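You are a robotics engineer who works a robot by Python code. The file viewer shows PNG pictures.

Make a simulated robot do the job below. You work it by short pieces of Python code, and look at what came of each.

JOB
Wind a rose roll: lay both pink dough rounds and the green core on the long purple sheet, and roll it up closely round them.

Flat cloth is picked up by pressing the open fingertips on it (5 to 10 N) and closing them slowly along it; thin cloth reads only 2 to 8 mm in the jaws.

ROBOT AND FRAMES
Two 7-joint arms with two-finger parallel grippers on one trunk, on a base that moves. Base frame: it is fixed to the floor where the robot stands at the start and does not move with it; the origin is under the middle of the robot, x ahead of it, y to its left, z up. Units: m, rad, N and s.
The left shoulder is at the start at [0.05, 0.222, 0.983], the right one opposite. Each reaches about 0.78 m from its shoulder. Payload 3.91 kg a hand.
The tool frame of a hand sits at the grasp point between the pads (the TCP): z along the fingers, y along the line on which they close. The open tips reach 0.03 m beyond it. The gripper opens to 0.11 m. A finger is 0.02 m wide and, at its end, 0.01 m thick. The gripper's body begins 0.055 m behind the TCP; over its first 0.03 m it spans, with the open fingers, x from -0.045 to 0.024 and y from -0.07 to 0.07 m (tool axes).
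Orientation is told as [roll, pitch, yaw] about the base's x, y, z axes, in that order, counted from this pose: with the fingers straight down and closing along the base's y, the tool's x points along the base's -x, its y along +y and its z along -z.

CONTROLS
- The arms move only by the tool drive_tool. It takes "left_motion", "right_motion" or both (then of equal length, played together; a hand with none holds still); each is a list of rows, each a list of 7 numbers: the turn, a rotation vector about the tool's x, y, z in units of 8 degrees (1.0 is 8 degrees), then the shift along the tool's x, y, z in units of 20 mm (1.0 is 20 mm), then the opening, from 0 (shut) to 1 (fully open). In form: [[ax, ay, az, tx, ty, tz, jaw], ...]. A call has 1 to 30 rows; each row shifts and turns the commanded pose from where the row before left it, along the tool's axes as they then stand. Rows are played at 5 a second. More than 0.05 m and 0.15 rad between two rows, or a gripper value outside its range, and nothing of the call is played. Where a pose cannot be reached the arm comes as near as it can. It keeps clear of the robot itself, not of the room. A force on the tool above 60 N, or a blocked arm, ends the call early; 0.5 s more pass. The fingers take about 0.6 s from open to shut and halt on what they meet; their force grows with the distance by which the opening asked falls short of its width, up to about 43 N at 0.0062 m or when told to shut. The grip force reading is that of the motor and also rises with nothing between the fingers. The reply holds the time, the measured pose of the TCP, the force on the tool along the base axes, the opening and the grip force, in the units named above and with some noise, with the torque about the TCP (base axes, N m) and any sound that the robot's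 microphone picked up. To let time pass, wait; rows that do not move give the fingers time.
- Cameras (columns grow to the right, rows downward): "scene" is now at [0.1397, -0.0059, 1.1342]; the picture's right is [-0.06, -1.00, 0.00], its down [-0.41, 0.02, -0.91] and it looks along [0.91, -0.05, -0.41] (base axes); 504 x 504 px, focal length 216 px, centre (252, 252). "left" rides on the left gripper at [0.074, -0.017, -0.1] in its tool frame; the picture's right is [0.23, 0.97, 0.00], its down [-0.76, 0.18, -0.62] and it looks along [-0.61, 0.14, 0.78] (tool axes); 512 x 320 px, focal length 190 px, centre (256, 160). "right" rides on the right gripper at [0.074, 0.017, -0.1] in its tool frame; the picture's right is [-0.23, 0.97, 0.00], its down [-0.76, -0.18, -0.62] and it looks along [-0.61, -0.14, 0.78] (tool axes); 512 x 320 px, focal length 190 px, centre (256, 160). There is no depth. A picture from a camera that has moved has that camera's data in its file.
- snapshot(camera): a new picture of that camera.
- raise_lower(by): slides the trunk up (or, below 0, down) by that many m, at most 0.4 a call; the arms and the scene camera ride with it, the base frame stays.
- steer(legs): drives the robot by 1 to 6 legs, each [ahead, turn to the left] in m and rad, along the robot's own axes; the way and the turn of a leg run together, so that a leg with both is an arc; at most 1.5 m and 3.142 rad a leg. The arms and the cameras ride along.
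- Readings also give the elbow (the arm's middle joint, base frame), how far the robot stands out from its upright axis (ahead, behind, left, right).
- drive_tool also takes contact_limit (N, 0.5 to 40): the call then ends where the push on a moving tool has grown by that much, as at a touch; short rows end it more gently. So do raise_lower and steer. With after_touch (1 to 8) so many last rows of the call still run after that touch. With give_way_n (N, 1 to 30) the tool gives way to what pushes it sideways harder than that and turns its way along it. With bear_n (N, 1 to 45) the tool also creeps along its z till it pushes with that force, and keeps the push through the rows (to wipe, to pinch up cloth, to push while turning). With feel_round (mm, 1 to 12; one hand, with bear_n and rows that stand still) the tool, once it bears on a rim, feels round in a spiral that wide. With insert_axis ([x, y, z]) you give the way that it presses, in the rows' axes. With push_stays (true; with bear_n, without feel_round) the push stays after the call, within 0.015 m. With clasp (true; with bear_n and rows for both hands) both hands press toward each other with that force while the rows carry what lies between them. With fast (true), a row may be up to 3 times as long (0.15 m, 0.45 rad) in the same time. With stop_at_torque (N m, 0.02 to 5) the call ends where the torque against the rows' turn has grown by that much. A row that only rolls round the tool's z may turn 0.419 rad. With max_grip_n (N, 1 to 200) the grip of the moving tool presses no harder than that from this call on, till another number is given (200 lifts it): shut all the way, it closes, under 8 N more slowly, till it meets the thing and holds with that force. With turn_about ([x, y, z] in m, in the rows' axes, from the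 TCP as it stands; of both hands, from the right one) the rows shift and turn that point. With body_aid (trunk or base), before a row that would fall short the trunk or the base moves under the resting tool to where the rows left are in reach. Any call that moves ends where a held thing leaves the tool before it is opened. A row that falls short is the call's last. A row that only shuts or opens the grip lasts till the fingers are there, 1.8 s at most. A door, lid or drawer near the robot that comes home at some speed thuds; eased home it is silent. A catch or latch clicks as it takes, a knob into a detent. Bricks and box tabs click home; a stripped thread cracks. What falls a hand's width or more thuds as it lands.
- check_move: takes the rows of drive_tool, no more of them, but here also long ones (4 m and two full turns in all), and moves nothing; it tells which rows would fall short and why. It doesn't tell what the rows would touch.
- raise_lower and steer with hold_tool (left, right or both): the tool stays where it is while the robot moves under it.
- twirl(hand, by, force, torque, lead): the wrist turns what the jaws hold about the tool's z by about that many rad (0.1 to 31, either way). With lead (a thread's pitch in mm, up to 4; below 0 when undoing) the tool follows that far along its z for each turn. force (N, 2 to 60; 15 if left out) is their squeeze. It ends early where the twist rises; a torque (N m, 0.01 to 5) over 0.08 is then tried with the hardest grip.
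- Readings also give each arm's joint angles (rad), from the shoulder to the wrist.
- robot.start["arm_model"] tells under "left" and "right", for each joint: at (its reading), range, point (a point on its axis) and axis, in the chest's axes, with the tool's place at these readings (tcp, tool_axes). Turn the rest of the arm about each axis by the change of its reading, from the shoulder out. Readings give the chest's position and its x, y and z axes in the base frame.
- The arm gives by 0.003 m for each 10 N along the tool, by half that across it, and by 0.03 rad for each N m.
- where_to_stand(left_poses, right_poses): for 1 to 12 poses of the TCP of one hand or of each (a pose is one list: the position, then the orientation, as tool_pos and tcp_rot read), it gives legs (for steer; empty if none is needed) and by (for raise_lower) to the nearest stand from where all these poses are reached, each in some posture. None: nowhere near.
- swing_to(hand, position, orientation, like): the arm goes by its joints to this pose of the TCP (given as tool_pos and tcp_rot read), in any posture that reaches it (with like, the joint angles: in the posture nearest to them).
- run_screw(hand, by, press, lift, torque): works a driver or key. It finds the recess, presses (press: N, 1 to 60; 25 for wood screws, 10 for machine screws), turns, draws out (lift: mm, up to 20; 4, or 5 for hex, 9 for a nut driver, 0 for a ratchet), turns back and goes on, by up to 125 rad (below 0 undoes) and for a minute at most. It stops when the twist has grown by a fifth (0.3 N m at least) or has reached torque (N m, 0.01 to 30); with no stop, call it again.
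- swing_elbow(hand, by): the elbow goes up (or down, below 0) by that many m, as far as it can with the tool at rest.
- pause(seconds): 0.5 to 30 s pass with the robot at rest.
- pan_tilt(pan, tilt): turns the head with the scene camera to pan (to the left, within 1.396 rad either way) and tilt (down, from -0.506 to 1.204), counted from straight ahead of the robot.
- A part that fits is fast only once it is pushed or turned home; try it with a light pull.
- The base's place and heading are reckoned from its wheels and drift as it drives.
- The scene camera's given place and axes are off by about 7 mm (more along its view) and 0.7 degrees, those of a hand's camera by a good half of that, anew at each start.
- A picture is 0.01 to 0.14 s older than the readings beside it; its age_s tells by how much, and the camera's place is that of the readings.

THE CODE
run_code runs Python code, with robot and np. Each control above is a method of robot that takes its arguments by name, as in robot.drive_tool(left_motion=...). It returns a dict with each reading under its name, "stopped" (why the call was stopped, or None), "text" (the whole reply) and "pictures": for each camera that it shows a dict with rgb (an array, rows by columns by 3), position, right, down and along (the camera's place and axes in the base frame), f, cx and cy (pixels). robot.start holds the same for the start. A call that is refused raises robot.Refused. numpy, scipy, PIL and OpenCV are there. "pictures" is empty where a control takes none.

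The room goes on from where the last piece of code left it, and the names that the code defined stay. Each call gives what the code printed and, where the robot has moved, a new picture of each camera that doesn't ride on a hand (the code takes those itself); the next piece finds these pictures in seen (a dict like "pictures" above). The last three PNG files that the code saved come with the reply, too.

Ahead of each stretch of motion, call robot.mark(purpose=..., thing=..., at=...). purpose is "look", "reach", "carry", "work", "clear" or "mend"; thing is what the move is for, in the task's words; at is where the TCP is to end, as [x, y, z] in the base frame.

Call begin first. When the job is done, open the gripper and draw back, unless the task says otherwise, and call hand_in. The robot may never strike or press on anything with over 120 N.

Request:
begin()

```text
The code runs in /workdir/runs/start0.
clock: 0.0
left_tool_pos: [0.3802, 0.1352, 1.154]
left_tcp_rot: [0.0, 0.0, 0.004]
left_ft_force: [-0.8, -0.5, -0.1]
left_wrist_torque: [0.0, -0.02, 0.03]
left_width: 0.1098
left_gripper_force: 0.0
left_joint angles: [2.527, 0.431, -1.787, 1.26, -0.78, 2.011, -2.224]
left_elbow: [0.2125, 0.3305, 1.2092]
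right_tool_pos: [0.3771, -0.2721, 1.1643]
right_tcp_rot: [0.001, -0.001, 0.0]
right_ft_force: [0.1, -0.2, 0.3]
right_wrist_torque: [0.03, -0.04, 0.01]
right_width: 0.11
right_gripper_force: 0.0
right_joint angles: [-0.312, 2.56, 0.81, 1.251, -0.693, 1.991, -2.684]
right_elbow: [0.1437, -0.3737, 1.2225]
trunk travel left (down, up): [-0.225, 0.257]
robot x, y, heading: [0.0037, -0.0011, 0.002]
stands out: [0.428, 0.293, 0.398, 0.447]
chest position: [0.0002, -0.0, 0.9828]
chest axes: [[1.0, 0.0, 0.0], [0.0, 1.0, 0.0], [0.0, 0.0, 1.0]]
head pan, tilt: [-0.059, 0.421]
at 0 s; pictures: scene
```

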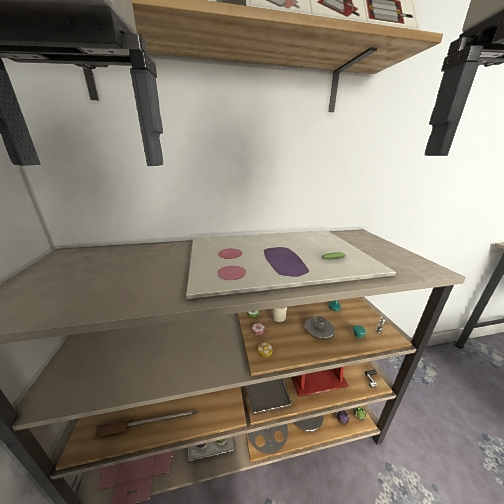

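```python
from PIL import Image
import numpy as np, json
print(robot.start.keys())
for k,v in robot.start.items():
    if k not in ('pictures','text'): print(k, v)
p=robot.start['pictures']['scene']
print({k:v for k,v in p.items() if k!='rgb'})
def save(p,name,crop=None,s=3):
    im=Image.fromarray(np.asarray(p['rgb']).astype(np.uint8))
    if crop: im=im.crop(crop)
    im=im.resize((int(im.width*s),int(im.height*s)),Image.BICUBIC)
    im.save(name)
save(p,'a.png',(170,210,410,320),5)
L=robot.snapshot(camera='left'); print(L.keys() if isinstance(L,dict) else L)
R=robot.snapshot(camera='right')
save(L['pictures']['left'],'l.png',s=2); save(R['pictures']['right'],'r.png',s=2)
```

```text
dict_keys(['stopped', 'text', 'clock', 'left_tool_pos', 'left_tcp_rot', 'left_ft_force', 'left_wrist_torque', 'left_width', 'left_gripper_force', 'left_joint angles', 'left_elbow', 'right_tool_pos', 'right_tcp_rot', 'right_ft_force', 'right_wrist_torque', 'right_width', 'right_gripper_force', 'right_joint angles', 'right_elbow', 'trunk travel left (down, up)', 'robot x, y, heading', 'stands out', 'chest position', 'chest axes', 'head pan, tilt', 'pictures', 'arm_model'])
stopped None
clock 0.0
left_tool_pos [0.3802, 0.1352, 1.154]
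left_tcp_rot [0.0, 0.0, 0.004]
left_ft_force [-0.8, -0.5, -0.1]
left_wrist_torque [0.0, -0.02, 0.03]
left_width 0.1098
left_gripper_force 0.0
left_joint angles [2.527, 0.431, -1.787, 1.26, -0.78, 2.011, -2.224]
left_elbow [0.2125, 0.3305, 1.2092]
right_tool_pos [0.3771, -0.2721, 1.1643]
right_tcp_rot [0.001, -0.001, 0.0]
right_ft_force [0.1, -0.2, 0.3]
right_wrist_torque [0.03, -0.04, 0.01]
right_width 0.11
right_gripper_force 0.0
right_joint angles [-0.312, 2.56, 0.81, 1.251, -0.693, 1.991, -2.684]
right_elbow [0.1437, -0.3737, 1.2225]
trunk travel left (down, up) [-0.225, 0.257]
robot x, y, heading [0.0037, -0.0011, 0.002]
stands out [0.428, 0.293, 0.398, 0.447]
chest position [0.0002, -0.0, 0.9828]
chest axes [[1.0, 0.0, 0.0], [0.0, 1.0, 0.0], [0.0, 0.0, 1.0]]
head pan, tilt [-0.059, 0.421]
arm_model {'left': {'at': [2.52741, 0.43075, -1.78757, 1.261, -0.77981, 2.00992, -2.22425], 'range': [[-1.15192, 2.96706], [-0.40143, 2.56563], [-2.56563, 2.56563], [0.03491, 2.51327], [-2.86234, 2.86234], [-2.00713, 2.00713], [-3.00197, 3.00197]], 'point': [[0.05, 0.1578, 0.0], [0.05, 0.2222, 0.0], [0.0968, 0.2595, 0.0663], [0.2141, 0.3288, 0.2252], [0.2723, 0.276, 0.2773], [0.3802, 0.1354, 0.3606], [0.3802, 0.1354, 0.3056]], 'axis': [[0.0, -1.0, 0.0], [-0.8172, 0.0, 0.5763], [-0.5237, -0.4175, -0.7426], [0.7463, 0.1955, -0.6362], [-0.5509, 0.7178, -0.4257], [0.7933, 0.6089, 0.0001], [-0.0004, 0.0004, 1.0]], 'slides': [False, False, False, False, False, False, False], 'tcp': [0.3803, 0.1353, 0.1706], 'tool_axes': [[-1.0, -0.0012, -0.0004], [-0.0012, 1.0, -0.0004], [0.0004, -0.0004, -1.0]]}, 'right': {'at': [-0.31189, 2.55987, 0.80983, 1.25175, -0.69255, 1.9909, -2.68501], 'range': [[-1.15192, 2.96706], [-0.40143, 2.56563], [-2.56563, 2.56563], [0.03491, 2.51327], [-2.86234, 2.86234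], [-2.00713, 2.00713], [-3.00197, 3.00197]], 'point': [[0.05, -0.1578, 0.0], [0.05, -0.2222, 0.0], [0.0729, -0.2713, 0.071], [0.1419, -0.3737, 0.24], [0.2174, -0.3508, 0.2917], [0.3779, -0.272, 0.3716], [0.3779, -0.272, 0.3166]], 'axis': [[0.0, -1.0, 0.0], [-0.9518, 0.0, 0.3069], [0.2564, -0.5494, 0.7952], [-0.573, 0.5762, 0.5828], [0.8195, 0.4023, 0.4081], [-0.4406, 0.8977, -0.0001], [0.0003, 0.0, -1.0]], 'slides': [False, False, False, False, False, False, False], 'tcp': [0.3779, -0.272, 0.1816], 'tool_axes': [[-1.0, 0.0003, -0.0003], [0.0003, 1.0, 0.0], [0.0003, 0.0, -1.0]]}}
{'position': array([ 0.1397, -0.0059,  1.1342]), 'right': array([-0.0598, -0.9982,  0.    ]), 'down': array([-0.4073,  0.0244, -0.913 ]), 'along': array([ 0.9113, -0.0546, -0.408 ]), 'f': 216.5, 'cx': 252.0, 'cy': 252.0, 'age_s': 0.039}
dict_keys(['stopped', 'text', 'taken', 'pictures'])
at 0 s; pictures: a.png, l.png, r.png
```

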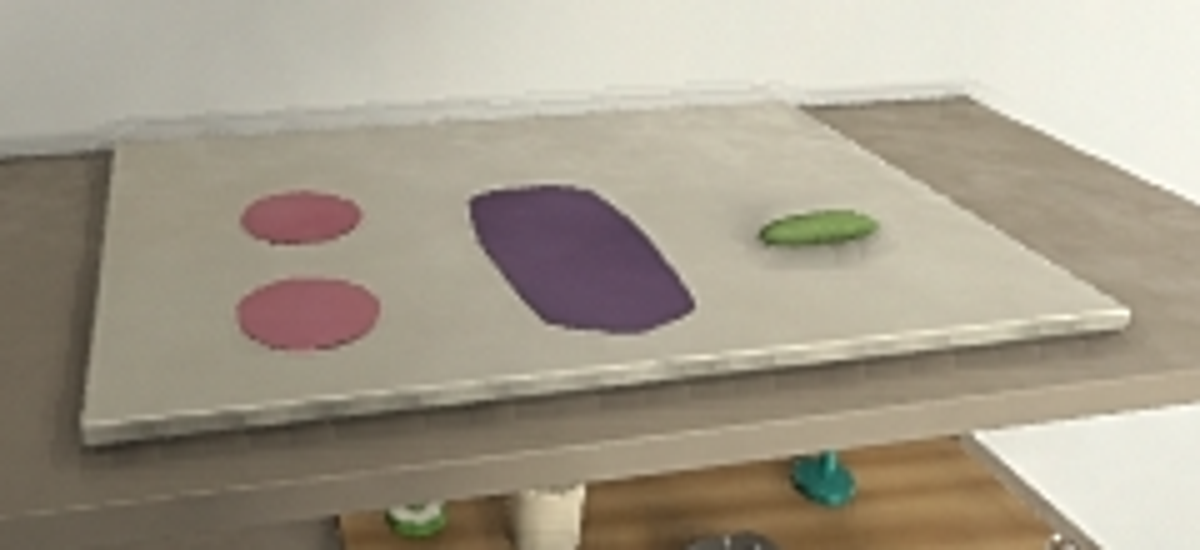

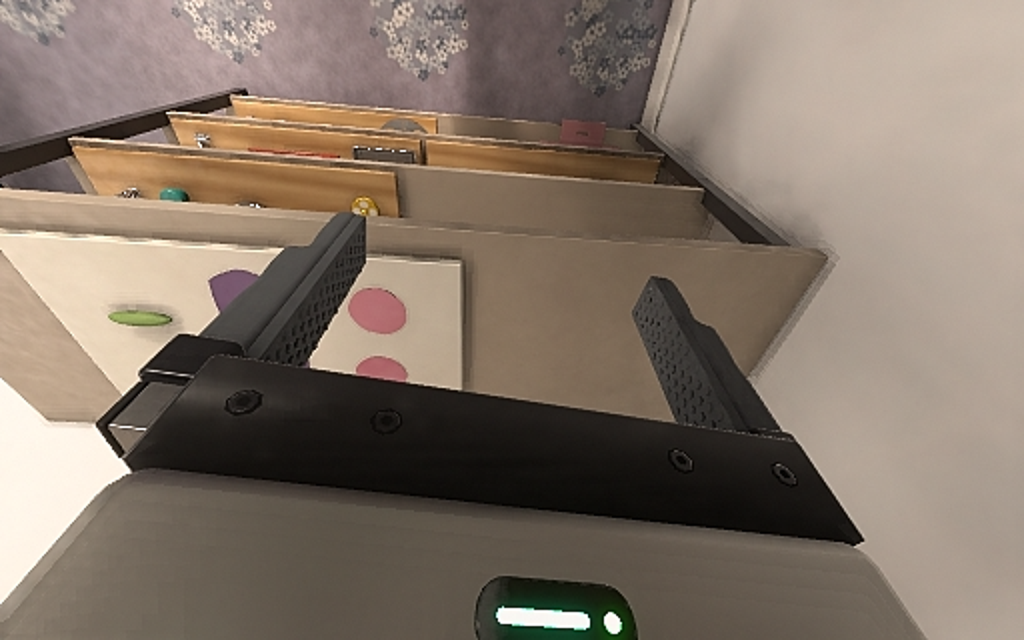

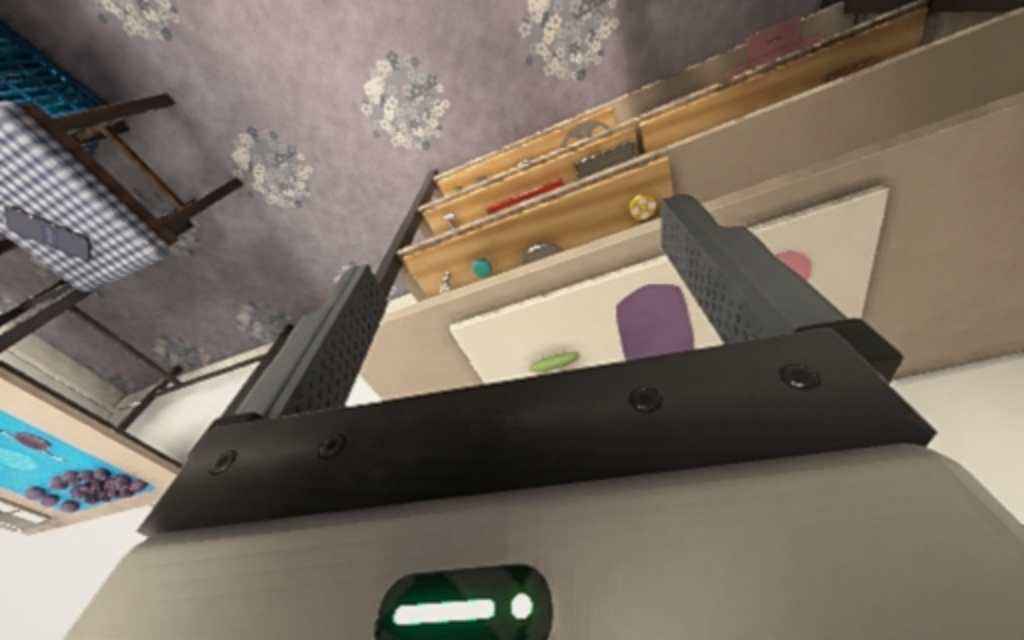

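```python
pl=L['pictures']['left']; pr=R['pictures']['right']; ps=robot.start['pictures']['scene']
for q in (pl,pr): print({k:v for k,v in q.items() if k!='rgb'})
def ray(p,u,v):
    d=np.array(p['along'])+np.array(p['right'])*(u-p['cx'])/p['f']+np.array(p['down'])*(v-p['cy'])/p['f']
    return np.array(p['position']),d/np.linalg.norm(d)
def tri(obs):
    A=np.zeros((3,3));b=np.zeros(3)
    for p,u,v in obs:
        o,d=ray(p,u,v);M=np.eye(3)-np.outer(d,d);A+=M;b+=M@o
    x=np.linalg.solve(A,b)
    return x,[round(float(np.linalg.norm(np.cross(x-ray(p,u,v)[0],ray(p,u,v)[1]))),4) for p,u,v in obs]
def onz(p,u,v,z):
    o,d=ray(p,u,v);return o+d*(z-o[2])/d[2]
def proj(p,X):
    X=np.asarray(X)-np.array(p['position'])
    zc=X@np.array(p['along'])
    return np.stack([p['cx']+p['f']*(X@np.array(p['right']))/zc,p['cy']+p['f']*(X@np.array(p['down']))/zc],-1)
print('core',tri([(ps,170+819/5,210+227/5),(pl,140/2,318/2),(pr,555/2,361/2)]))
print('pink near',tri([(ps,170+309/5,210+313/5),(pl,378/2,311/2)]))
print('corner NL',tri([(ps,170+83/5,210+428/5),(pl,462/2,262/2),(pr,889/2,187/2)]))
print('corner NR',tri([(ps,170+1130/5,210+312/5),(pr,450/2,326/2)]))
save(ps,'a.png',(120,0,460,120),4)
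save(ps,'b.png',(0,200,504,504),2.5)
```

```text
{'position': array([0.3065, 0.1174, 1.2542]), 'right': array([-2.284e-01,  9.736e-01,  8.000e-04]), 'down': array([0.7614, 0.178 , 0.6234]), 'along': array([ 0.6067,  0.143 , -0.7819]), 'f': 189.7, 'cx': 256.0, 'cy': 160.0, 'age_s': 0.038}
{'position': array([ 0.305 , -0.255 ,  1.2647]), 'right': array([ 2.265e-01,  9.740e-01, -3.000e-04]), 'down': array([ 0.7622, -0.177 ,  0.6227]), 'along': array([ 0.6065, -0.1413, -0.7824]), 'f': 189.7, 'cx': 256.0, 'cy': 160.0, 'age_s': 0.03}
core (array([ 0.71200158, -0.2843233 ,  0.86196251]), [0.0018, 0.0048, 0.0034])
pink near (array([0.64296571, 0.01579985, 0.85187688]), [0.002, 0.002])
corner NL (array([0.54044537, 0.11215658, 0.85381294]), [0.0012, 0.0031, 0.0034])
corner NR (array([ 0.61734906, -0.41727662,  0.85053621]), [0.0006, 0.0006])
at 0 s; pictures: a.png, b.png
```

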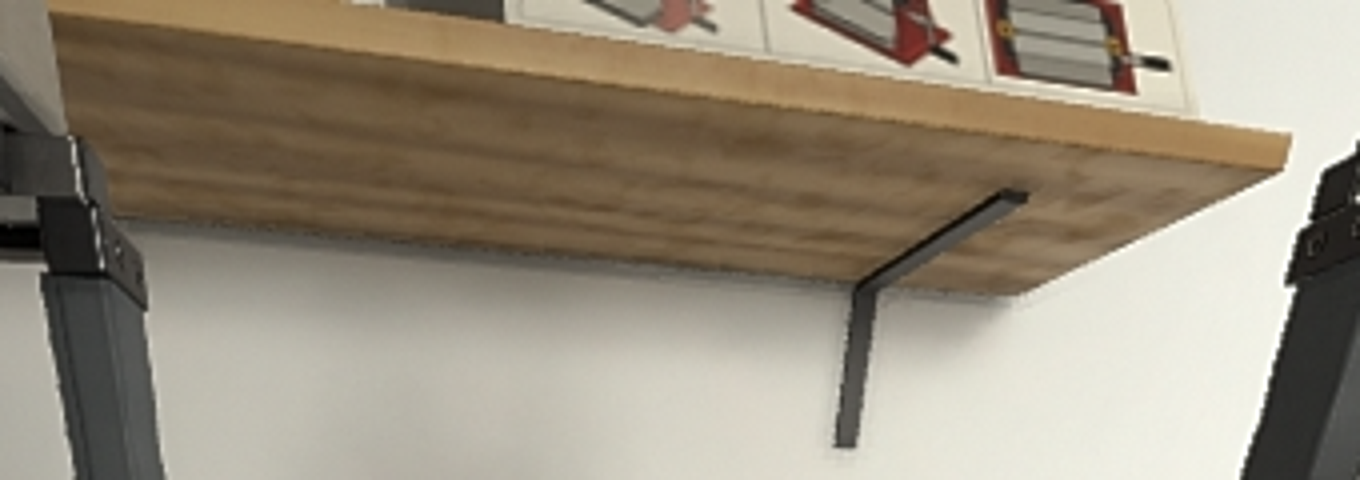

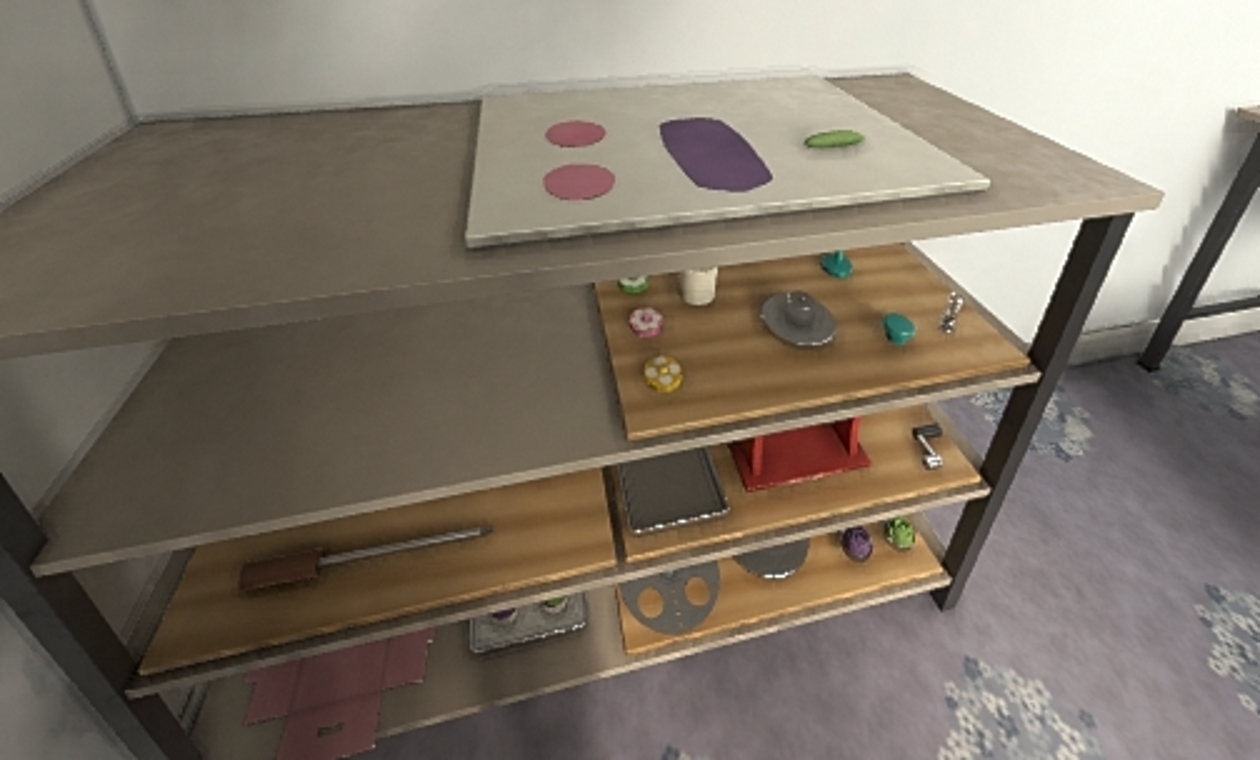

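```python
import cv2
def ortho(p,z,xr,yr,res=0.001):
    xs=np.arange(xr[1],xr[0],-res); ys=np.arange(yr[1],yr[0],-res)
    X,Y=np.meshgrid(xs,ys,indexing='ij')
    P=np.stack([X,Y,np.full_like(X,z)],-1)
    uv=proj(p,P).astype(np.float32)-0.5
    return cv2.remap(np.asarray(p['rgb']).astype(np.uint8),uv[...,0],uv[...,1],cv2.INTER_CUBIC)
def grid(im,xr,yr,res,step=0.05):
    im=im.copy()
    for x in np.arange(np.ceil(xr[0]/step)*step,xr[1],step):
        r=int(round((xr[1]-x)/res)); cv2.line(im,(0,r),(12,r),(0,0,255),1); cv2.putText(im,f'{x:.2f}',(14,r+4),0,0.4,(0,0,255),1)
        for y in np.arange(np.ceil(yr[0]/step)*step,yr[1],step):
            c=int(round((yr[1]-y)/res)); cv2.drawMarker(im,(c,r),(0,0,255),cv2.MARKER_CROSS,5,1)
    for y in np.arange(np.ceil(yr[0]/step)*step,yr[1],step):
        c=int(round((yr[1]-y)/res)); cv2.putText(im,f'{y:.2f}',(c-15,12),0,0.4,(0,0,255),1)
    return im
xr=(0.45,1.05);yr=(-0.5,0.2)
for n,p in (('a',ps),('b',pl),('c',pr)):
    Image.fromarray(grid(ortho(p,0.852,xr,yr,0.0007),xr,yr,0.0007)).save(n+'.png')
```

```text
at 0 s; pictures: a.png, b.png, c.png
```

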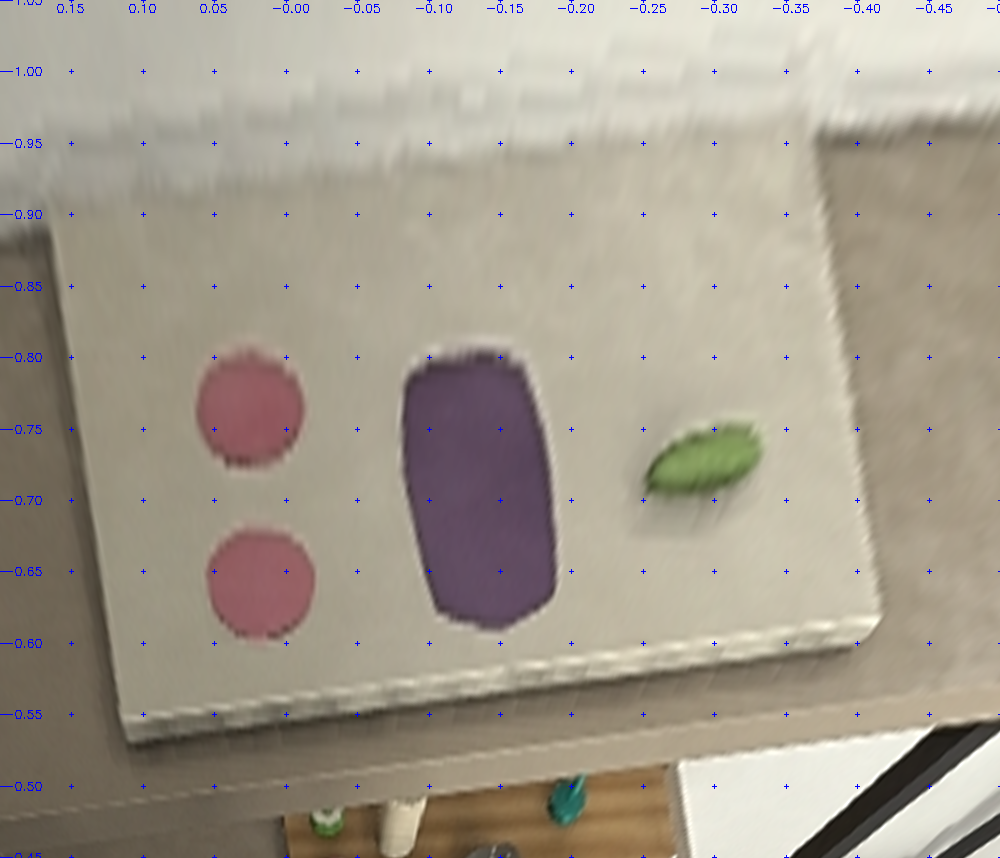

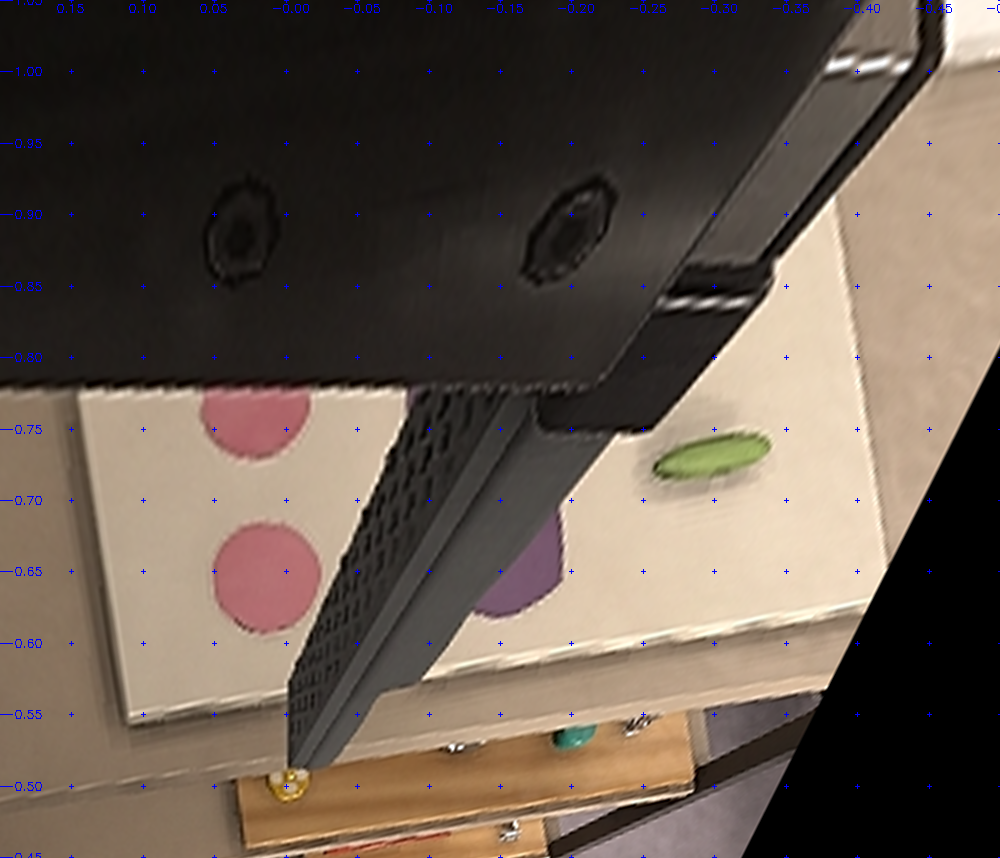

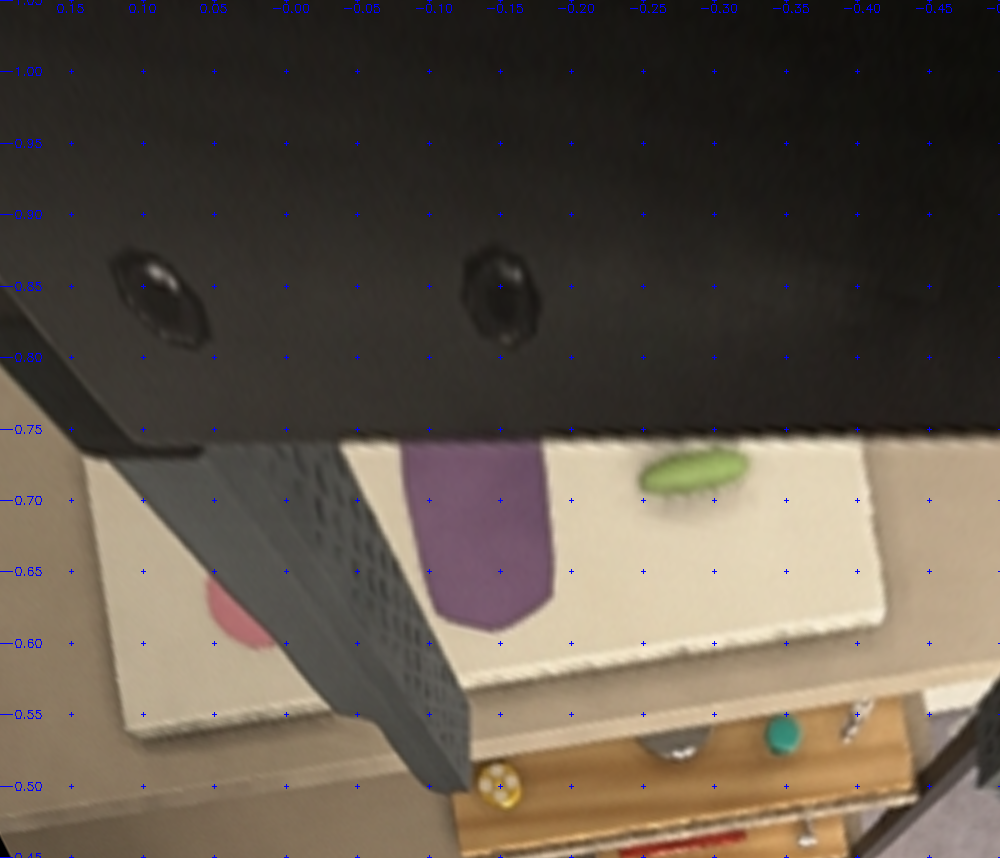

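```python
import time
# wall / upper shelf estimate
th=0.136; e1=np.array([np.cos(th),np.sin(th),0]); e2=np.array([-np.sin(th),np.cos(th),0])
def onplane(p,u,v,n,c):
    o,d=ray(p,u,v);return o+d*(c-o@n)/(d@n)
wall=np.array([0.93,-0.0,0])@e1
q=onplane(ps,375,74,e1,wall); print('shelf back corner',q)
q2=onz(ps,441,42,q[2]); print('shelf front',q2,q2@e1, wall)
robot.mark(purpose='look',thing='board with the dough and the floor before the table',at=[0.3771,-0.2721,1.1643])
t=time.time()
r=robot.pan_tilt(pan=-0.2,tilt=0.85); print(r['text'],time.time()-t)
```

```text
shelf back corner [ 0.99259917 -0.45744668  1.37528237]
shelf front [ 0.77279187 -0.48528711  1.37528237] 0.6998603202974822 0.9214126082827737
clock: 1.3
left_tool_pos: [0.3802, 0.1352, 1.154]
left_tcp_rot: [0.0, 0.0, 0.004]
left_ft_force: [0.6, 0.2, 0.2]
left_wrist_torque: [0.01, -0.02, -0.05]
left_width: 0.1098
left_gripper_force: 0.1
left_joint angles: [2.527, 0.431, -1.787, 1.26, -0.78, 2.011, -2.224]
left_elbow: [0.2125, 0.3305, 1.2092]
right_tool_pos: [0.3771, -0.2722, 1.1643]
right_tcp_rot: [0.001, -0.001, 0.0]
right_ft_force: [0.5, 0.3, 0.9]
right_wrist_torque: [-0.04, 0.02, -0.01]
right_width: 0.11
right_gripper_force: 0.1
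right_joint angles: [-0.312, 2.56, 0.81, 1.251, -0.693, 1.991, -2.684]
right_elbow: [0.1437, -0.3737, 1.2225]
trunk travel left (down, up): [-0.225, 0.257]
robot x, y, heading: [0.0037, -0.0011, 0.002]
stands out: [0.428, 0.293, 0.398, 0.447]
chest position: [0.0002, -0.0, 0.9828]
chest axes: [[1.0, 0.0, 0.0], [0.0, 1.0, 0.0], [0.0, 0.0, 1.0]]
head pan, tilt: [-0.199, 0.85] 0.6349399089813232
at 1 s; pictures: scene
```

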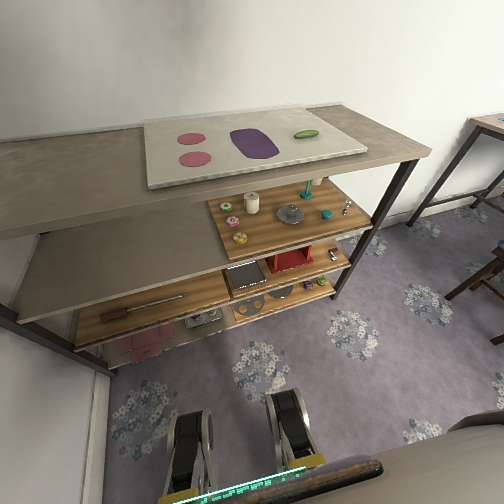

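```python
s=seen['scene']; print({k:v for k,v in s.items() if k!='rgb'})
for z in (0.05,0.1,0.2):
    print(z,onz(s,288,389,z),onz(s,192,411,z))
print('leg R',onz(s,335,299,0.0),onz(s,335,299,0.0)@e1,'leg L',onz(s,112,376,0),onz(s,112,376,0)@e1)
print('top edge',onz(s,430,152,0.84),onz(s,430,152,0.84)@e1,onz(s,0,227,0.84)@e1)
save(s,'a.png',(60,280,420,504),3)
Image.fromarray(grid(ortho(s,0.852,xr,yr,0.0007),xr,yr,0.0007)).save('b.png')
```

```text
{'position': array([ 0.1219, -0.0165,  1.0942]), 'right': array([-0.1977, -0.9803,  0.    ]), 'down': array([-0.7364,  0.1485, -0.66  ]), 'along': array([ 0.647 , -0.1305, -0.7513]), 'f': 216.5, 'cx': 252.0, 'cy': 252.0, 'age_s': 0.032}
0.05 [ 0.25422784 -0.19474246  0.05      ] [0.25788934 0.19490355 0.05      ]
0.1 [ 0.24789151 -0.18620758  0.1       ] [0.25137769 0.1847808  0.1       ]
0.2 [ 0.23521886 -0.16913782  0.2       ] [0.23835439 0.1645353  0.2       ]
leg R [ 0.62503106 -0.59637025  0.        ] 0.5384031154692918 leg L [0.46399306 0.55366815 0.        ] 0.5347756232526112
top edge [ 0.59140855 -0.58876464  0.84      ] 0.5061222437476043 0.5281993162526767
at 1 s; pictures: a.png, b.png
```

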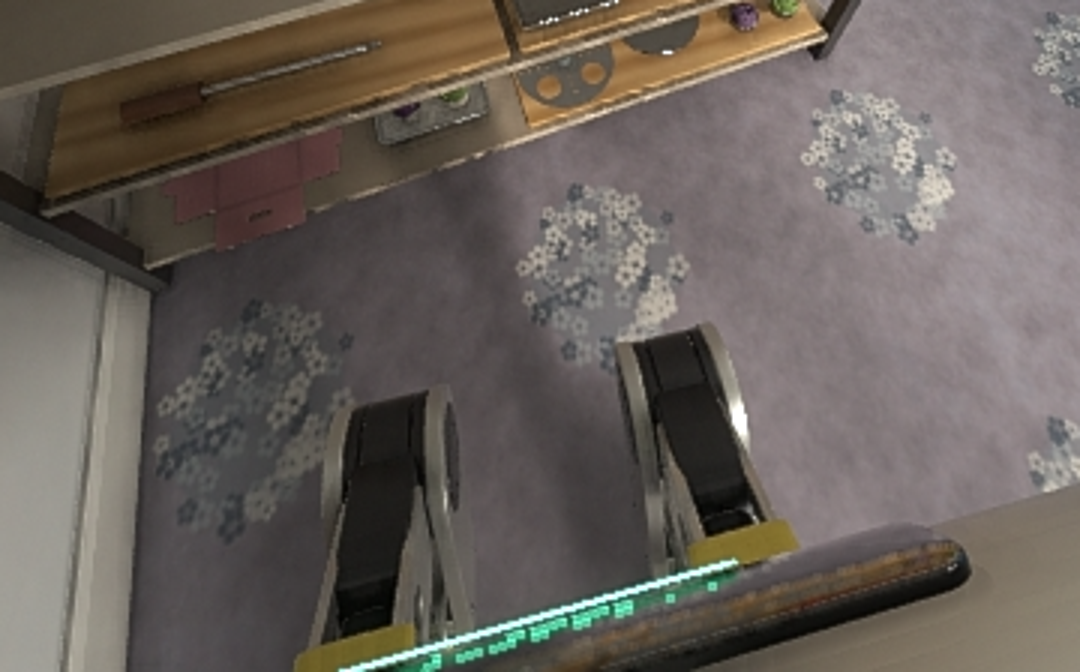

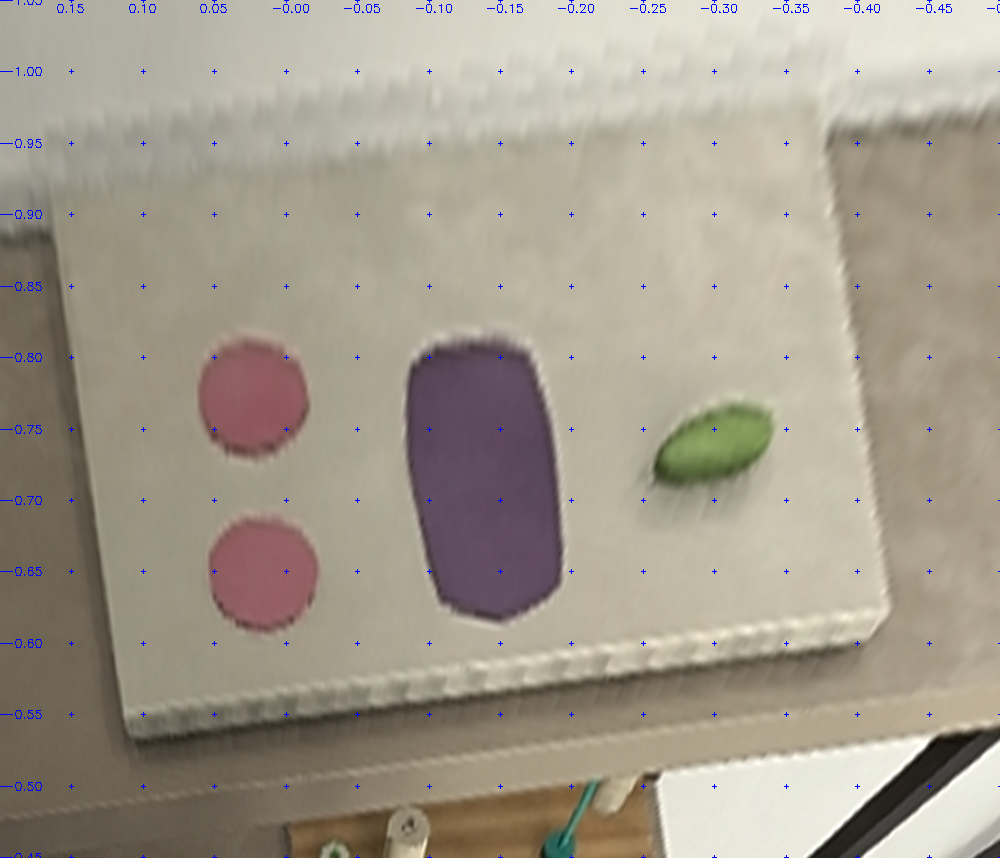

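```python
from scipy.spatial.transform import Rotation as Rot
from scipy.optimize import least_squares
AM=robot.start['arm_model']
R0=np.diag([-1.,1,-1])
def rpy2R(rpy): return Rot.from_euler('xyz',rpy).as_matrix()@R0
def R2rpy(Rm): return Rot.from_matrix(Rm@R0.T).as_euler('xyz')
def fk(h,q,pts=False):
    m=AM[h];Rm=np.eye(3);t=np.zeros(3);P=[]
    for i in range(7):
        a=np.array(m['axis'][i]);a/=np.linalg.norm(a);p=np.array(m['point'][i])
        P.append(Rm@p+t)
        Ri=Rot.from_rotvec(a*(q[i]-m['at'][i])).as_matrix()
        t=t+Rm@(p-Ri@p);Rm=Rm@Ri
    T=np.array(m['tool_axes']).T
    out=(Rm@np.array(m['tcp'])+t,Rm@T)
    return out+(P,) if pts else out
def ik(h,p,Rm,q0,w=0.002):
    rg=np.array(AM[h]['range']);q0=np.clip(q0,rg[:,0]+1e-3,rg[:,1]-1e-3)
    def f(q):
        a,b=fk(h,q);return np.r_[a-p,0.2*Rot.from_matrix(b@Rm.T).as_rotvec(),w*(q-q0)]
    s=least_squares(f,q0,bounds=(rg[:,0],rg[:,1]))
    return s.x,np.linalg.norm(s.fun[:6])
def Rw(yaw=0,pitch=0,roll=0):
    # yaw about z first, then pitch about y, then roll about x (fixed axes)
    return (Rot.from_euler('x',roll)*Rot.from_euler('y',pitch)*Rot.from_euler('z',yaw)).as_matrix()@R0
np.set_printoptions(precision=4,suppress=True,linewidth=160)
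for h,yaws,tg in (('left',(-1.57,0,1.57),[(0.40,0.11),(0.525,0.10),(0.40,-0.05),(0.47,-0.05)]),('right',(-1.57,0,1.57),[(0.43,-0.2),(0.37,-0.05),(0.53,-0.05)])):
  for cz in (0.983,1.08):
    for yw in yaws:
        q=np.array(AM[h]['at'])
        for (x,y) in tg:
            qq=q
            for k in np.linspace(0.25,1,4):
                p0=np.array(AM[h]['tcp'])
                qq,e=ik(h,p0+(np.array([x,y,0.885-cz])-p0)*k,Rw(yw*k),qq)
            print(h,cz,yw,x,y,np.round(qq,2),round(e,4))
```

```text
left 0.983 -1.57 0.4 0.11 [ 1.47  0.5  -1.13  2.01 -1.55  2.01 -3.  ] 0.0605
left 0.983 -1.57 0.525 0.1 [ 2.    0.44 -1.89  1.78 -1.57  1.33 -3.  ] 0.1178
left 0.983 -1.57 0.4 -0.05 [ 1.62  0.09 -1.32  1.65 -1.57  1.81 -3.  ] 0.0392
left 0.983 -1.57 0.47 -0.05 [ 1.74  0.1  -1.5   1.53 -1.57  1.63 -3.  ] 0.0761
left 0.983 0 0.4 0.11 [ 2.18  0.55 -2.    1.87 -1.1   1.36 -1.98] 0.0
left 0.983 0 0.525 0.1 [ 2.01  0.31 -1.99  1.25 -1.09  1.46 -2.33] 0.0
left 0.983 0 0.4 -0.05 [ 2.14  0.04 -1.94  1.52 -0.97  1.32 -1.85] 0.0
left 0.983 0 0.47 -0.05 [ 2.03 -0.03 -1.95  1.18 -0.99  1.42 -2.07] 0.0
left 0.983 1.57 0.4 0.11 [ 2.42  0.41 -2.31  1.87 -0.86  1.14 -0.57] 0.0
left 0.983 1.57 0.525 0.1 [ 2.15  0.23 -2.25  1.25 -0.85  1.33 -0.85] 0.0
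left 0.983 1.57 0.4 -0.05 [ 2.37 -0.09 -2.22  1.52 -0.62  1.12 -0.49] 0.0
left 0.983 1.57 0.47 -0.05 [ 2.19 -0.12 -2.22  1.18 -0.68  1.28 -0.62] 0.0
left 1.08 -1.57 0.4 0.11 [ 2.03  0.48 -2.13  2.12 -1.57  1.12 -3.  ] 0.0545
left 1.08 -1.57 0.525 0.1 [ 2.19  0.19 -2.52  1.83 -1.57  0.65 -3.  ] 0.0981
left 1.08 -1.57 0.4 -0.05 [ 1.69  0.11 -1.71  1.7  -1.57  1.43 -3.  ] 0.0352
left 1.08 -1.57 0.47 -0.05 [ 1.78  0.08 -1.86  1.57 -1.57  1.26 -3.  ] 0.0675
left 1.08 0 0.4 0.11 [ 2.    0.53 -2.11  1.92 -1.3   1.17 -1.9 ] 0.0
left 1.08 0 0.525 0.1 [ 1.85  0.32 -2.06  1.3  -1.19  1.28 -2.28] 0.0
left 1.08 0 0.4 -0.05 [ 1.97  0.01 -2.05  1.57 -1.13  1.14 -1.78] 0.0
left 1.08 0 0.47 -0.05 [ 1.87 -0.04 -2.04  1.24 -1.11  1.24 -2.01] 0.0
left 1.08 1.57 0.4 0.11 [ 2.23  0.36 -2.39  1.92 -1.07  0.92 -0.44] 0.0
left 1.08 1.57 0.525 0.1 [ 1.99  0.23 -2.31  1.3  -0.95  1.14 -0.79] 0.0
left 1.08 1.57 0.4 -0.05 [ 2.19 -0.15 -2.31  1.57 -0.75  0.91 -0.4 ] 0.0
left 1.08 1.57 0.47 -0.05 [ 2.03 -0.15 -2.29  1.24 -0.79  1.09 -0.56] 0.0
right 0.983 -1.57 0.43 -0.2 [-0.67  2.57  0.66  1.82 -0.89  1.18 -0.82] 0.0
right 0.983 -1.57 0.37 -0.05 [-1.15  2.57  1.42  2.   -1.22  1.41 -0.18] 0.0286
right 0.983 -1.57 0.53 -0.05 [-1.15  2.57  1.28  1.63 -1.24  1.23 -0.58] 0.0804
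right 0.983 0 0.43 -0.2 [-0.69  2.55  0.69  1.82 -0.92  1.2  -2.37] 0.0
right 0.983 0 0.37 -0.05 [-1.15  2.57  1.42  2.   -1.22  1.41 -1.75] 0.0286
right 0.983 0 0.53 -0.05 [-1.15  2.57  1.28  1.63 -1.24  1.23 -2.15] 0.0805
right 0.983 1.57 0.43 -0.2 [-1.15  2.38  1.36  2.14 -1.52  1.56 -3.  ] 0.106
right 0.983 1.57 0.37 -0.05 [-1.15  2.57  1.46  2.14 -1.35  1.4  -3.  ] 0.0542
right 0.983 1.57 0.53 -0.05 [-1.15  2.57  1.29  1.91 -1.62  1.16 -3.  ] 0.1287
right 1.08 -1.57 0.43 -0.2 [-0.89  2.57  0.63  1.87 -1.09  0.98 -0.7 ] 0.0
right 1.08 -1.57 0.37 -0.05 [-1.15  2.57  1.12  2.09 -1.37  1.09 -0.17] 0.0419
right 1.08 -1.57 0.53 -0.05 [-1.15  2.57  1.04  1.72 -1.28  0.95 -0.56] 0.0934
right 1.08 0 0.43 -0.2 [-0.89  2.56  0.64  1.87 -1.1   0.98 -2.27] 0.0
right 1.08 0 0.37 -0.05 [-1.15  2.57  1.12  2.09 -1.37  1.09 -1.74] 0.042
right 1.08 0 0.53 -0.05 [-1.15  2.57  1.04  1.72 -1.28  0.95 -2.13] 0.0934
right 1.08 1.57 0.43 -0.2 [-0.84  2.57  0.57  2.21 -1.76  0.8  -3.  ] 0.0818
right 1.08 1.57 0.37 -0.05 [-1.15  2.57  1.13  2.21 -1.56  1.08 -3.  ] 0.0564
right 1.08 1.57 0.53 -0.05 [-1.15  2.57  1.01  1.96 -1.78  0.86 -3.  ] 0.1253
at 1 s; pictures: none, as the robot has not moved
```

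```python
ST=dict(r)
def upd(res):
    global ST
    for k,v in res.items():
        if k not in('pictures','text'): ST[k]=v
    return res
def pose(h): return np.array(ST[h+'_tool_pos'],float),rpy2R(ST[h+'_tcp_rot'])
def mkrows(p0,Ra,poses):
    rows=[];p=np.array(p0,float);Rm=Ra
    for (q,Rq,j) in poses:
        rv=Rot.from_matrix(Rm.T@Rq).as_rotvec(); t=Rm.T@(np.array(q)-p)
        rows.append([*(rv/np.radians(8)),*(t/0.02),float(np.clip(j,0,1))]);p=np.array(q,float);Rm=Rq
    return [[float(x) for x in r_] for r_ in rows]
def smooth(s): return s*s*(3-2*s)
def seg(a,b,n,ease=True):
    (p0,Ra,j0),(p1,Rb,j1)=a,b
    rv=Rot.from_matrix(Rb@Ra.T).as_rotvec();out=[]
    for k in range(1,n+1):
        s=k/n
        if ease: s=0.5*s+0.5*smooth(s)
        out.append((np.array(p0)+(np.array(p1)-p0)*s,Rot.from_rotvec(rv*s).as_matrix()@Ra,j0+(j1-j0)*s))
    return out
pL,RL=pose('left')
rowsL=mkrows(pL,RL,seg((pL,RL,1.0),(np.array([0.40,0.14,1.0]),Rw(np.pi/2),0.4),14))
print(np.abs(np.array(rowsL)).max(0))
c=robot.check_move(left_motion=rowsL);print(c['text'])
for q0,yw in (([2.2,0.3,-2.2,1.8,-0.85,1.15,-0.6],-np.pi/2),([2.2,0.3,-2.2,1.8,2.2,-1.15,-0.6],np.pi/2),([1.6,0.6,-1.3,1.8,1.6,-1.6,-0.4],np.pi/2)):
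    for tg in ([0.42,-0.26,1.02],[0.434,-0.178,0.88],[0.53,-0.03,0.88],[0.37,-0.03,0.88]):
        q,e=ik('right',np.array(tg)-[0,0,0.983],Rw(yw),np.array(q0));print(round(yw,2),tg,np.round(q,2),round(e,4),fk('right',q,True)[2][3])
```

```text
[0.     0.     0.9978 0.0851 0.063  0.6847 0.9742]
every row is in reach
-1.57 [0.42, -0.26, 1.02] [ 2.59  0.76 -2.26  1.61 -0.89  1.67 -0.94] 0.0 [ 0.1797 -0.415   0.187 ]
-1.57 [0.434, -0.178, 0.88] [ 2.36  0.58 -2.34  1.8  -0.97  1.23 -0.72] 0.0 [ 0.2403 -0.3745  0.1721]
-1.57 [0.53, -0.03, 0.88] [ 2.07  0.05 -2.19  1.07 -0.84  1.37 -0.79] 0.0 [ 0.3176 -0.2204  0.1319]
-1.57 [0.37, -0.03, 0.88] [ 2.37  0.22 -2.16  1.86 -0.84  1.11 -0.36] 0.0 [ 0.2634 -0.2722  0.2024]
1.57 [0.42, -0.26, 1.02] [ 2.57  0.76 -2.24  1.61  2.23 -1.68 -0.93] 0.0 [ 0.1816 -0.417   0.1837]
1.57 [0.434, -0.178, 0.88] [ 2.34  0.6  -2.31  1.8   2.15 -1.25 -0.71] 0.0 [ 0.2417 -0.3776  0.1676]
1.57 [0.53, -0.03, 0.88] [ 2.05  0.06 -2.16  1.07  2.27 -1.38 -0.78] 0.0 [ 0.3192 -0.2229  0.1286]
1.57 [0.37, -0.03, 0.88] [ 2.35  0.24 -2.14  1.86  2.27 -1.13 -0.34] 0.0 [ 0.2668 -0.2758  0.1978]
1.57 [0.42, -0.26, 1.02] [ 2.06  0.87 -1.49  1.61  1.93 -2.01 -0.74] 0.0 [ 0.2316 -0.4373  0.0988]
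1.57 [0.434, -0.178, 0.88] [ 1.62  0.75 -1.35  1.8   1.67 -1.81 -0.51] 0.0 [ 0.2798 -0.4117  0.0164]
1.57 [0.53, -0.03, 0.88] [ 1.67  0.14 -1.42  1.07  1.57 -1.76 -0.64] 0.0 [ 0.3458 -0.2453  0.0315]
1.57 [0.37, -0.03, 0.88] [ 1.67  0.37 -1.38  1.86  1.72 -1.76 -0.06] 0.0 [ 0.3332 -0.3108  0.031 ]
at 1 s; pictures: scene
```

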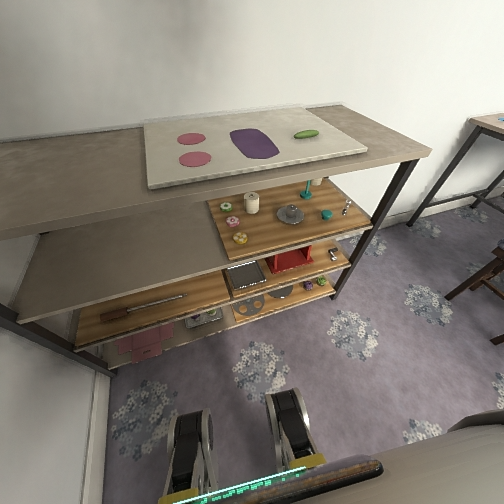

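```python
qa=np.array(ST['right_joint angles'])
for qb in ([2.59,0.76,-2.26,1.61,-0.89,1.67,-0.94],[2.57,0.76,-2.24,1.61,2.23,-1.68,-0.93],[2.06,0.87,-1.49,1.61,1.93,-2.01,-0.74],[2.59,0.76,-2.26,1.61,-0.89,1.67,2.2]):
    print(qb)
    for s_ in np.linspace(0,1,7):
        p,Rm,P=fk('right',qa+(np.array(qb)-qa)*s_,True)
        print('  ',p+[0,0,0.983],Rm[:,2],P[3]+[0,0,0.983])
```

```text
[2.59, 0.76, -2.26, 1.61, -0.89, 1.67, -0.94]
   [ 0.378  -0.2721  1.1647] [ 0.0008 -0.0001 -1.    ] [ 0.1419 -0.3737  1.223 ]
   [ 0.3084 -0.4341  1.1582] [ 0.1901  0.184  -0.9644] [ 0.0357 -0.4482  1.1772]
   [ 0.2822 -0.5065  1.0659] [ 0.2742  0.4532 -0.8482] [-0.0009 -0.4992  1.0813]
   [ 0.3326 -0.4692  0.9817] [ 0.1867  0.6692 -0.7193] [ 0.0442 -0.5199  1.0021]
   [ 0.3953 -0.3651  0.9628] [-0.0129  0.6835 -0.7299] [ 0.1303 -0.5093  0.9937]
   [ 0.4196 -0.2736  0.9821] [-0.1119  0.4358 -0.8931] [ 0.1917 -0.4722  1.063 ]
   [ 0.4181 -0.26    1.019 ] [-0.0068  0.003  -1.    ] [ 0.1795 -0.4161  1.1691]
[2.57, 0.76, -2.24, 1.61, 2.23, -1.68, -0.93]
   [ 0.378  -0.2721  1.1647] [ 0.0008 -0.0001 -1.    ] [ 0.1419 -0.3737  1.223 ]
   [ 0.3807 -0.3472  1.2423] [ 0.5665  0.6385 -0.5209] [ 0.0364 -0.4482  1.1773]
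   [ 0.3816 -0.5009  1.2992] [0.7928 0.4787 0.3773] [-0.0003 -0.4992  1.0818]
   [ 0.4611 -0.6111  1.2138] [ 0.8622 -0.0785  0.5004] [ 0.0443 -0.5198  1.0024]
   [ 0.5876 -0.4953  1.0903] [ 0.9985  0.0001 -0.0545] [ 0.1304 -0.5093  0.9929]
   [ 0.5671 -0.3013  1.0182] [ 0.6594  0.2886 -0.6942] [ 0.1929 -0.4722  1.0609]
   [ 0.4197 -0.2602  1.0165] [-0.0083 -0.0125 -0.9999] [ 0.183  -0.4159  1.1668]
[2.06, 0.87, -1.49, 1.61, 1.93, -2.01, -0.74]
   [ 0.378  -0.2721  1.1647] [ 0.0008 -0.0001 -1.    ] [ 0.1419 -0.3737  1.223 ]
   [ 0.3976 -0.3218  1.2512] [ 0.5813  0.6245 -0.5217] [ 0.0515 -0.4431  1.1835]
   [ 0.3916 -0.4714  1.3387] [0.8093 0.4546 0.3718] [ 0.0108 -0.4929  1.102 ]
   [ 0.4287 -0.6275  1.2684] [ 0.8352 -0.194   0.5146] [ 0.0344 -0.5177  1.0206]
   [ 0.5374 -0.5781  1.1119] [ 0.9663 -0.2423 -0.0872] [ 0.1059 -0.5152  0.9813]
   [ 0.5479 -0.3708  1.0216] [ 0.6823  0.185  -0.7073] [ 0.1861 -0.4868  1.0048]
   [ 0.419  -0.2593  1.0184] [-0.006  -0.0066 -1.    ] [ 0.2321 -0.4368  1.0817]
[2.59, 0.76, -2.26, 1.61, -0.89, 1.67, 2.2]
   [ 0.378  -0.2721  1.1647] [ 0.0008 -0.0001 -1.    ] [ 0.1419 -0.3737  1.223 ]
   [ 0.3084 -0.4341  1.1582] [ 0.1901  0.184  -0.9644] [ 0.0357 -0.4482  1.1772]
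   [ 0.2823 -0.5065  1.0659] [ 0.2742  0.4532 -0.8482] [-0.0009 -0.4992  1.0813]
   [ 0.3327 -0.4692  0.9817] [ 0.1867  0.6692 -0.7193] [ 0.0442 -0.5199  1.0021]
   [ 0.3954 -0.3651  0.9627] [-0.0129  0.6835 -0.7299] [ 0.1303 -0.5093  0.9937]
   [ 0.4196 -0.2737  0.9821] [-0.1119  0.4358 -0.8931] [ 0.1917 -0.4722  1.063 ]
   [ 0.4181 -0.26    1.019 ] [-0.0068  0.003  -1.    ] [ 0.1795 -0.4161  1.1691]
at 1 s; pictures: none, as the robot has not moved
```

```python
robot.mark(purpose='reach',thing='green core',at=[0.42,-0.28,1.04])
qb,e=ik('right',np.array([0.42,-0.28,1.04-0.983]),Rw(np.pi/2),np.array([2.55,0.8,-2.2,1.55,-0.9,1.75,2.2]));print(qb,e)
try:
    r=upd(robot.swing_to(hand='right',position=[0.42,-0.28,1.04],orientation=[0,0,np.pi/2],like=[float(x) for x in qb]));print(r['text'])
    robot.mark(purpose='reach',thing='pink dough round',at=[0.40,0.14,1.0])
    r=upd(robot.drive_tool(left_motion=rowsL));print(r['text']); print(r['pictures'].keys())
except robot.Refused as ex: print('refused',ex)
```

```text
[ 2.5735  0.7932 -2.1929  1.5385 -0.9314  1.7657  2.1621] 1.1632227548690618e-06
clock: 8.0
left_tool_pos: [0.3802, 0.1352, 1.154]
left_tcp_rot: [0.0, 0.0, 0.004]
left_ft_force: [0.0, 0.1, 0.5]
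left_wrist_torque: [0.03, 0.01, -0.03]
left_width: 0.1098
left_gripper_force: 0.1
left_joint angles: [2.529, 0.429, -1.791, 1.258, -0.778, 2.011, -2.227]
left_elbow: [0.2147, 0.3274, 1.2074]
right_tool_pos: [0.4202, -0.2809, 1.0396]
right_tcp_rot: [-0.003, 0.0, 1.575]
right_ft_force: [0.1, 0.0, -0.1]
right_wrist_torque: [0.01, -0.02, 0.0]
right_width: 0.11
right_gripper_force: 0.1
right_joint angles: [2.541, 0.812, -2.136, 1.541, -0.958, 1.789, 2.178]
right_elbow: [0.18, -0.4267, 1.1552]
trunk travel left (down, up): [-0.225, 0.257]
robot x, y, heading: [0.0037, -0.0011, 0.002]
stands out: [0.49, 0.293, 0.398, 0.499]
chest position: [0.0002, -0.0, 0.9824]
chest axes: [[1.0, 0.0, 0.0], [0.0, 1.0, 0.0], [0.0, 0.0, 1.0]]
head pan, tilt: [-0.199, 0.85]
clock: 11.1
left_tool_pos: [0.4001, 0.1416, 1.0]
left_tcp_rot: [0.002, -0.001, 1.567]
left_ft_force: [-0.8, 0.5, -0.4]
left_wrist_torque: [-0.03, 0.02, 0.0]
left_width: 0.0443
left_gripper_force: 0.1
left_joint angles: [2.529, 0.532, -2.147, 1.707, -0.789, 1.511, -0.67]
left_elbow: [0.21, 0.3573, 1.1953]
right_tool_pos: [0.4204, -0.2808, 1.0397]
right_tcp_rot: [-0.003, 0.0, 1.575]
right_ft_force: [0.3, 0.5, -0.3]
right_wrist_torque: [-0.04, 0.01, -0.03]
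right_width: 0.11
right_gripper_force: 0.0
right_joint angles: [2.539, 0.813, -2.136, 1.541, -0.958, 1.787, 2.178]
right_elbow: [0.1804, -0.4229, 1.1564]
left joints allow a turn about the tool's z of: [2.618, -3.84]
trunk travel left (down, up): [-0.225, 0.257]
robot x, y, heading: [0.0037, -0.0011, 0.002]
stands out: [0.49, 0.293, 0.431, 0.499]
chest position: [0.0003, -0.0, 0.983]
chest axes: [[1.0, 0.0, -0.0001], [0.0, 1.0, 0.0], [0.0001, 0.0, 1.0]]
head pan, tilt: [-0.199, 0.85]
dict_keys([])
at 11 s; pictures: scene
```

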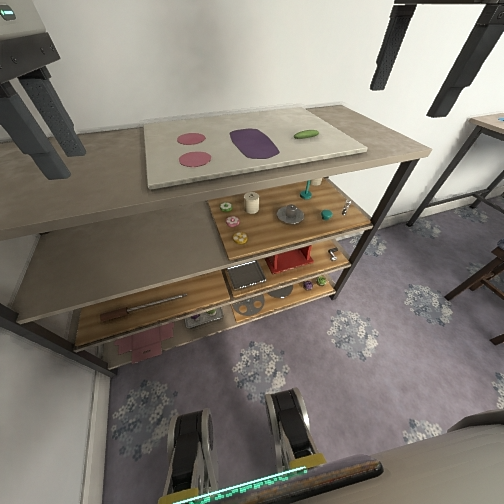

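```python
s=seen['scene']
print('chair leg',onz(s,447,297,0),'table leg',onz(s,405,226,0), 'chair seat', onz(s,495,252,0.45))
def drive(x,legs,n=30):
    x=np.array(x,float);P=[x.copy()]
    for a,t in legs:
        for k in range(n):
            x[0]+=a/n*np.cos(x[2]+t/n/2);x[1]+=a/n*np.sin(x[2]+t/n/2);x[2]+=t/n;P.append(x.copy())
    return np.array(P)
x0=ST['robot x, y, heading'];goal=0.228*e1[:2]-0.20*e2[:2]
for t1 in (-0.9,-1.0,-1.1,-1.2):
    t2=th-x0[2]-t1
    so=least_squares(lambda a:drive(x0,[(a[0],t1),(a[1],t2)])[-1,:2]-goal,[0.05,0.3])
    P=drive(x0,[(so.x[0],t1),(so.x[1],t2)])
    m=max(max((p[:2]+np.array([np.cos(p[2])*0.255-np.sin(p[2])*yy,np.sin(p[2])*0.255+np.cos(p[2])*yy]))@e1[:2] for yy in(-.215,.215)) for p in P)
    print(t1,t2,so.x,'front-most',m)
# convention test (nothing moves): 90 deg turn about z with a long shift along tool y
print(robot.check_move(left_motion=[[0,0,90/8,0,-0.5/0.02,0,0.4]])['text'])
```

```text
chair leg [ 0.5106 -1.2266  0.    ] table leg [ 1.0915 -1.3859  0.    ] chair seat [ 0.4863 -1.0719  0.45  ]
-0.9 1.034 [ 0.9506 -0.6523] front-most 1.085299063425514
-1.0 1.134 [ 0.7288 -0.4237] front-most 0.8692679657271493
-1.1 1.234 [ 0.502  -0.1899] front-most 0.6763983532371711
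-1.2 1.334 [0.27   0.0491] front-most 0.5390551054721145
left hand would fall short: row 1 (row 1: the arm is stretched; short by 0.31 m and 0.96 rad; no clear posture reaches the last pose from here; it does with the base 0.45 m ahead and 0.0 to the left; with body_aid the robot looks for a place from which the rows are in reach)
at 11 s; pictures: scene
```

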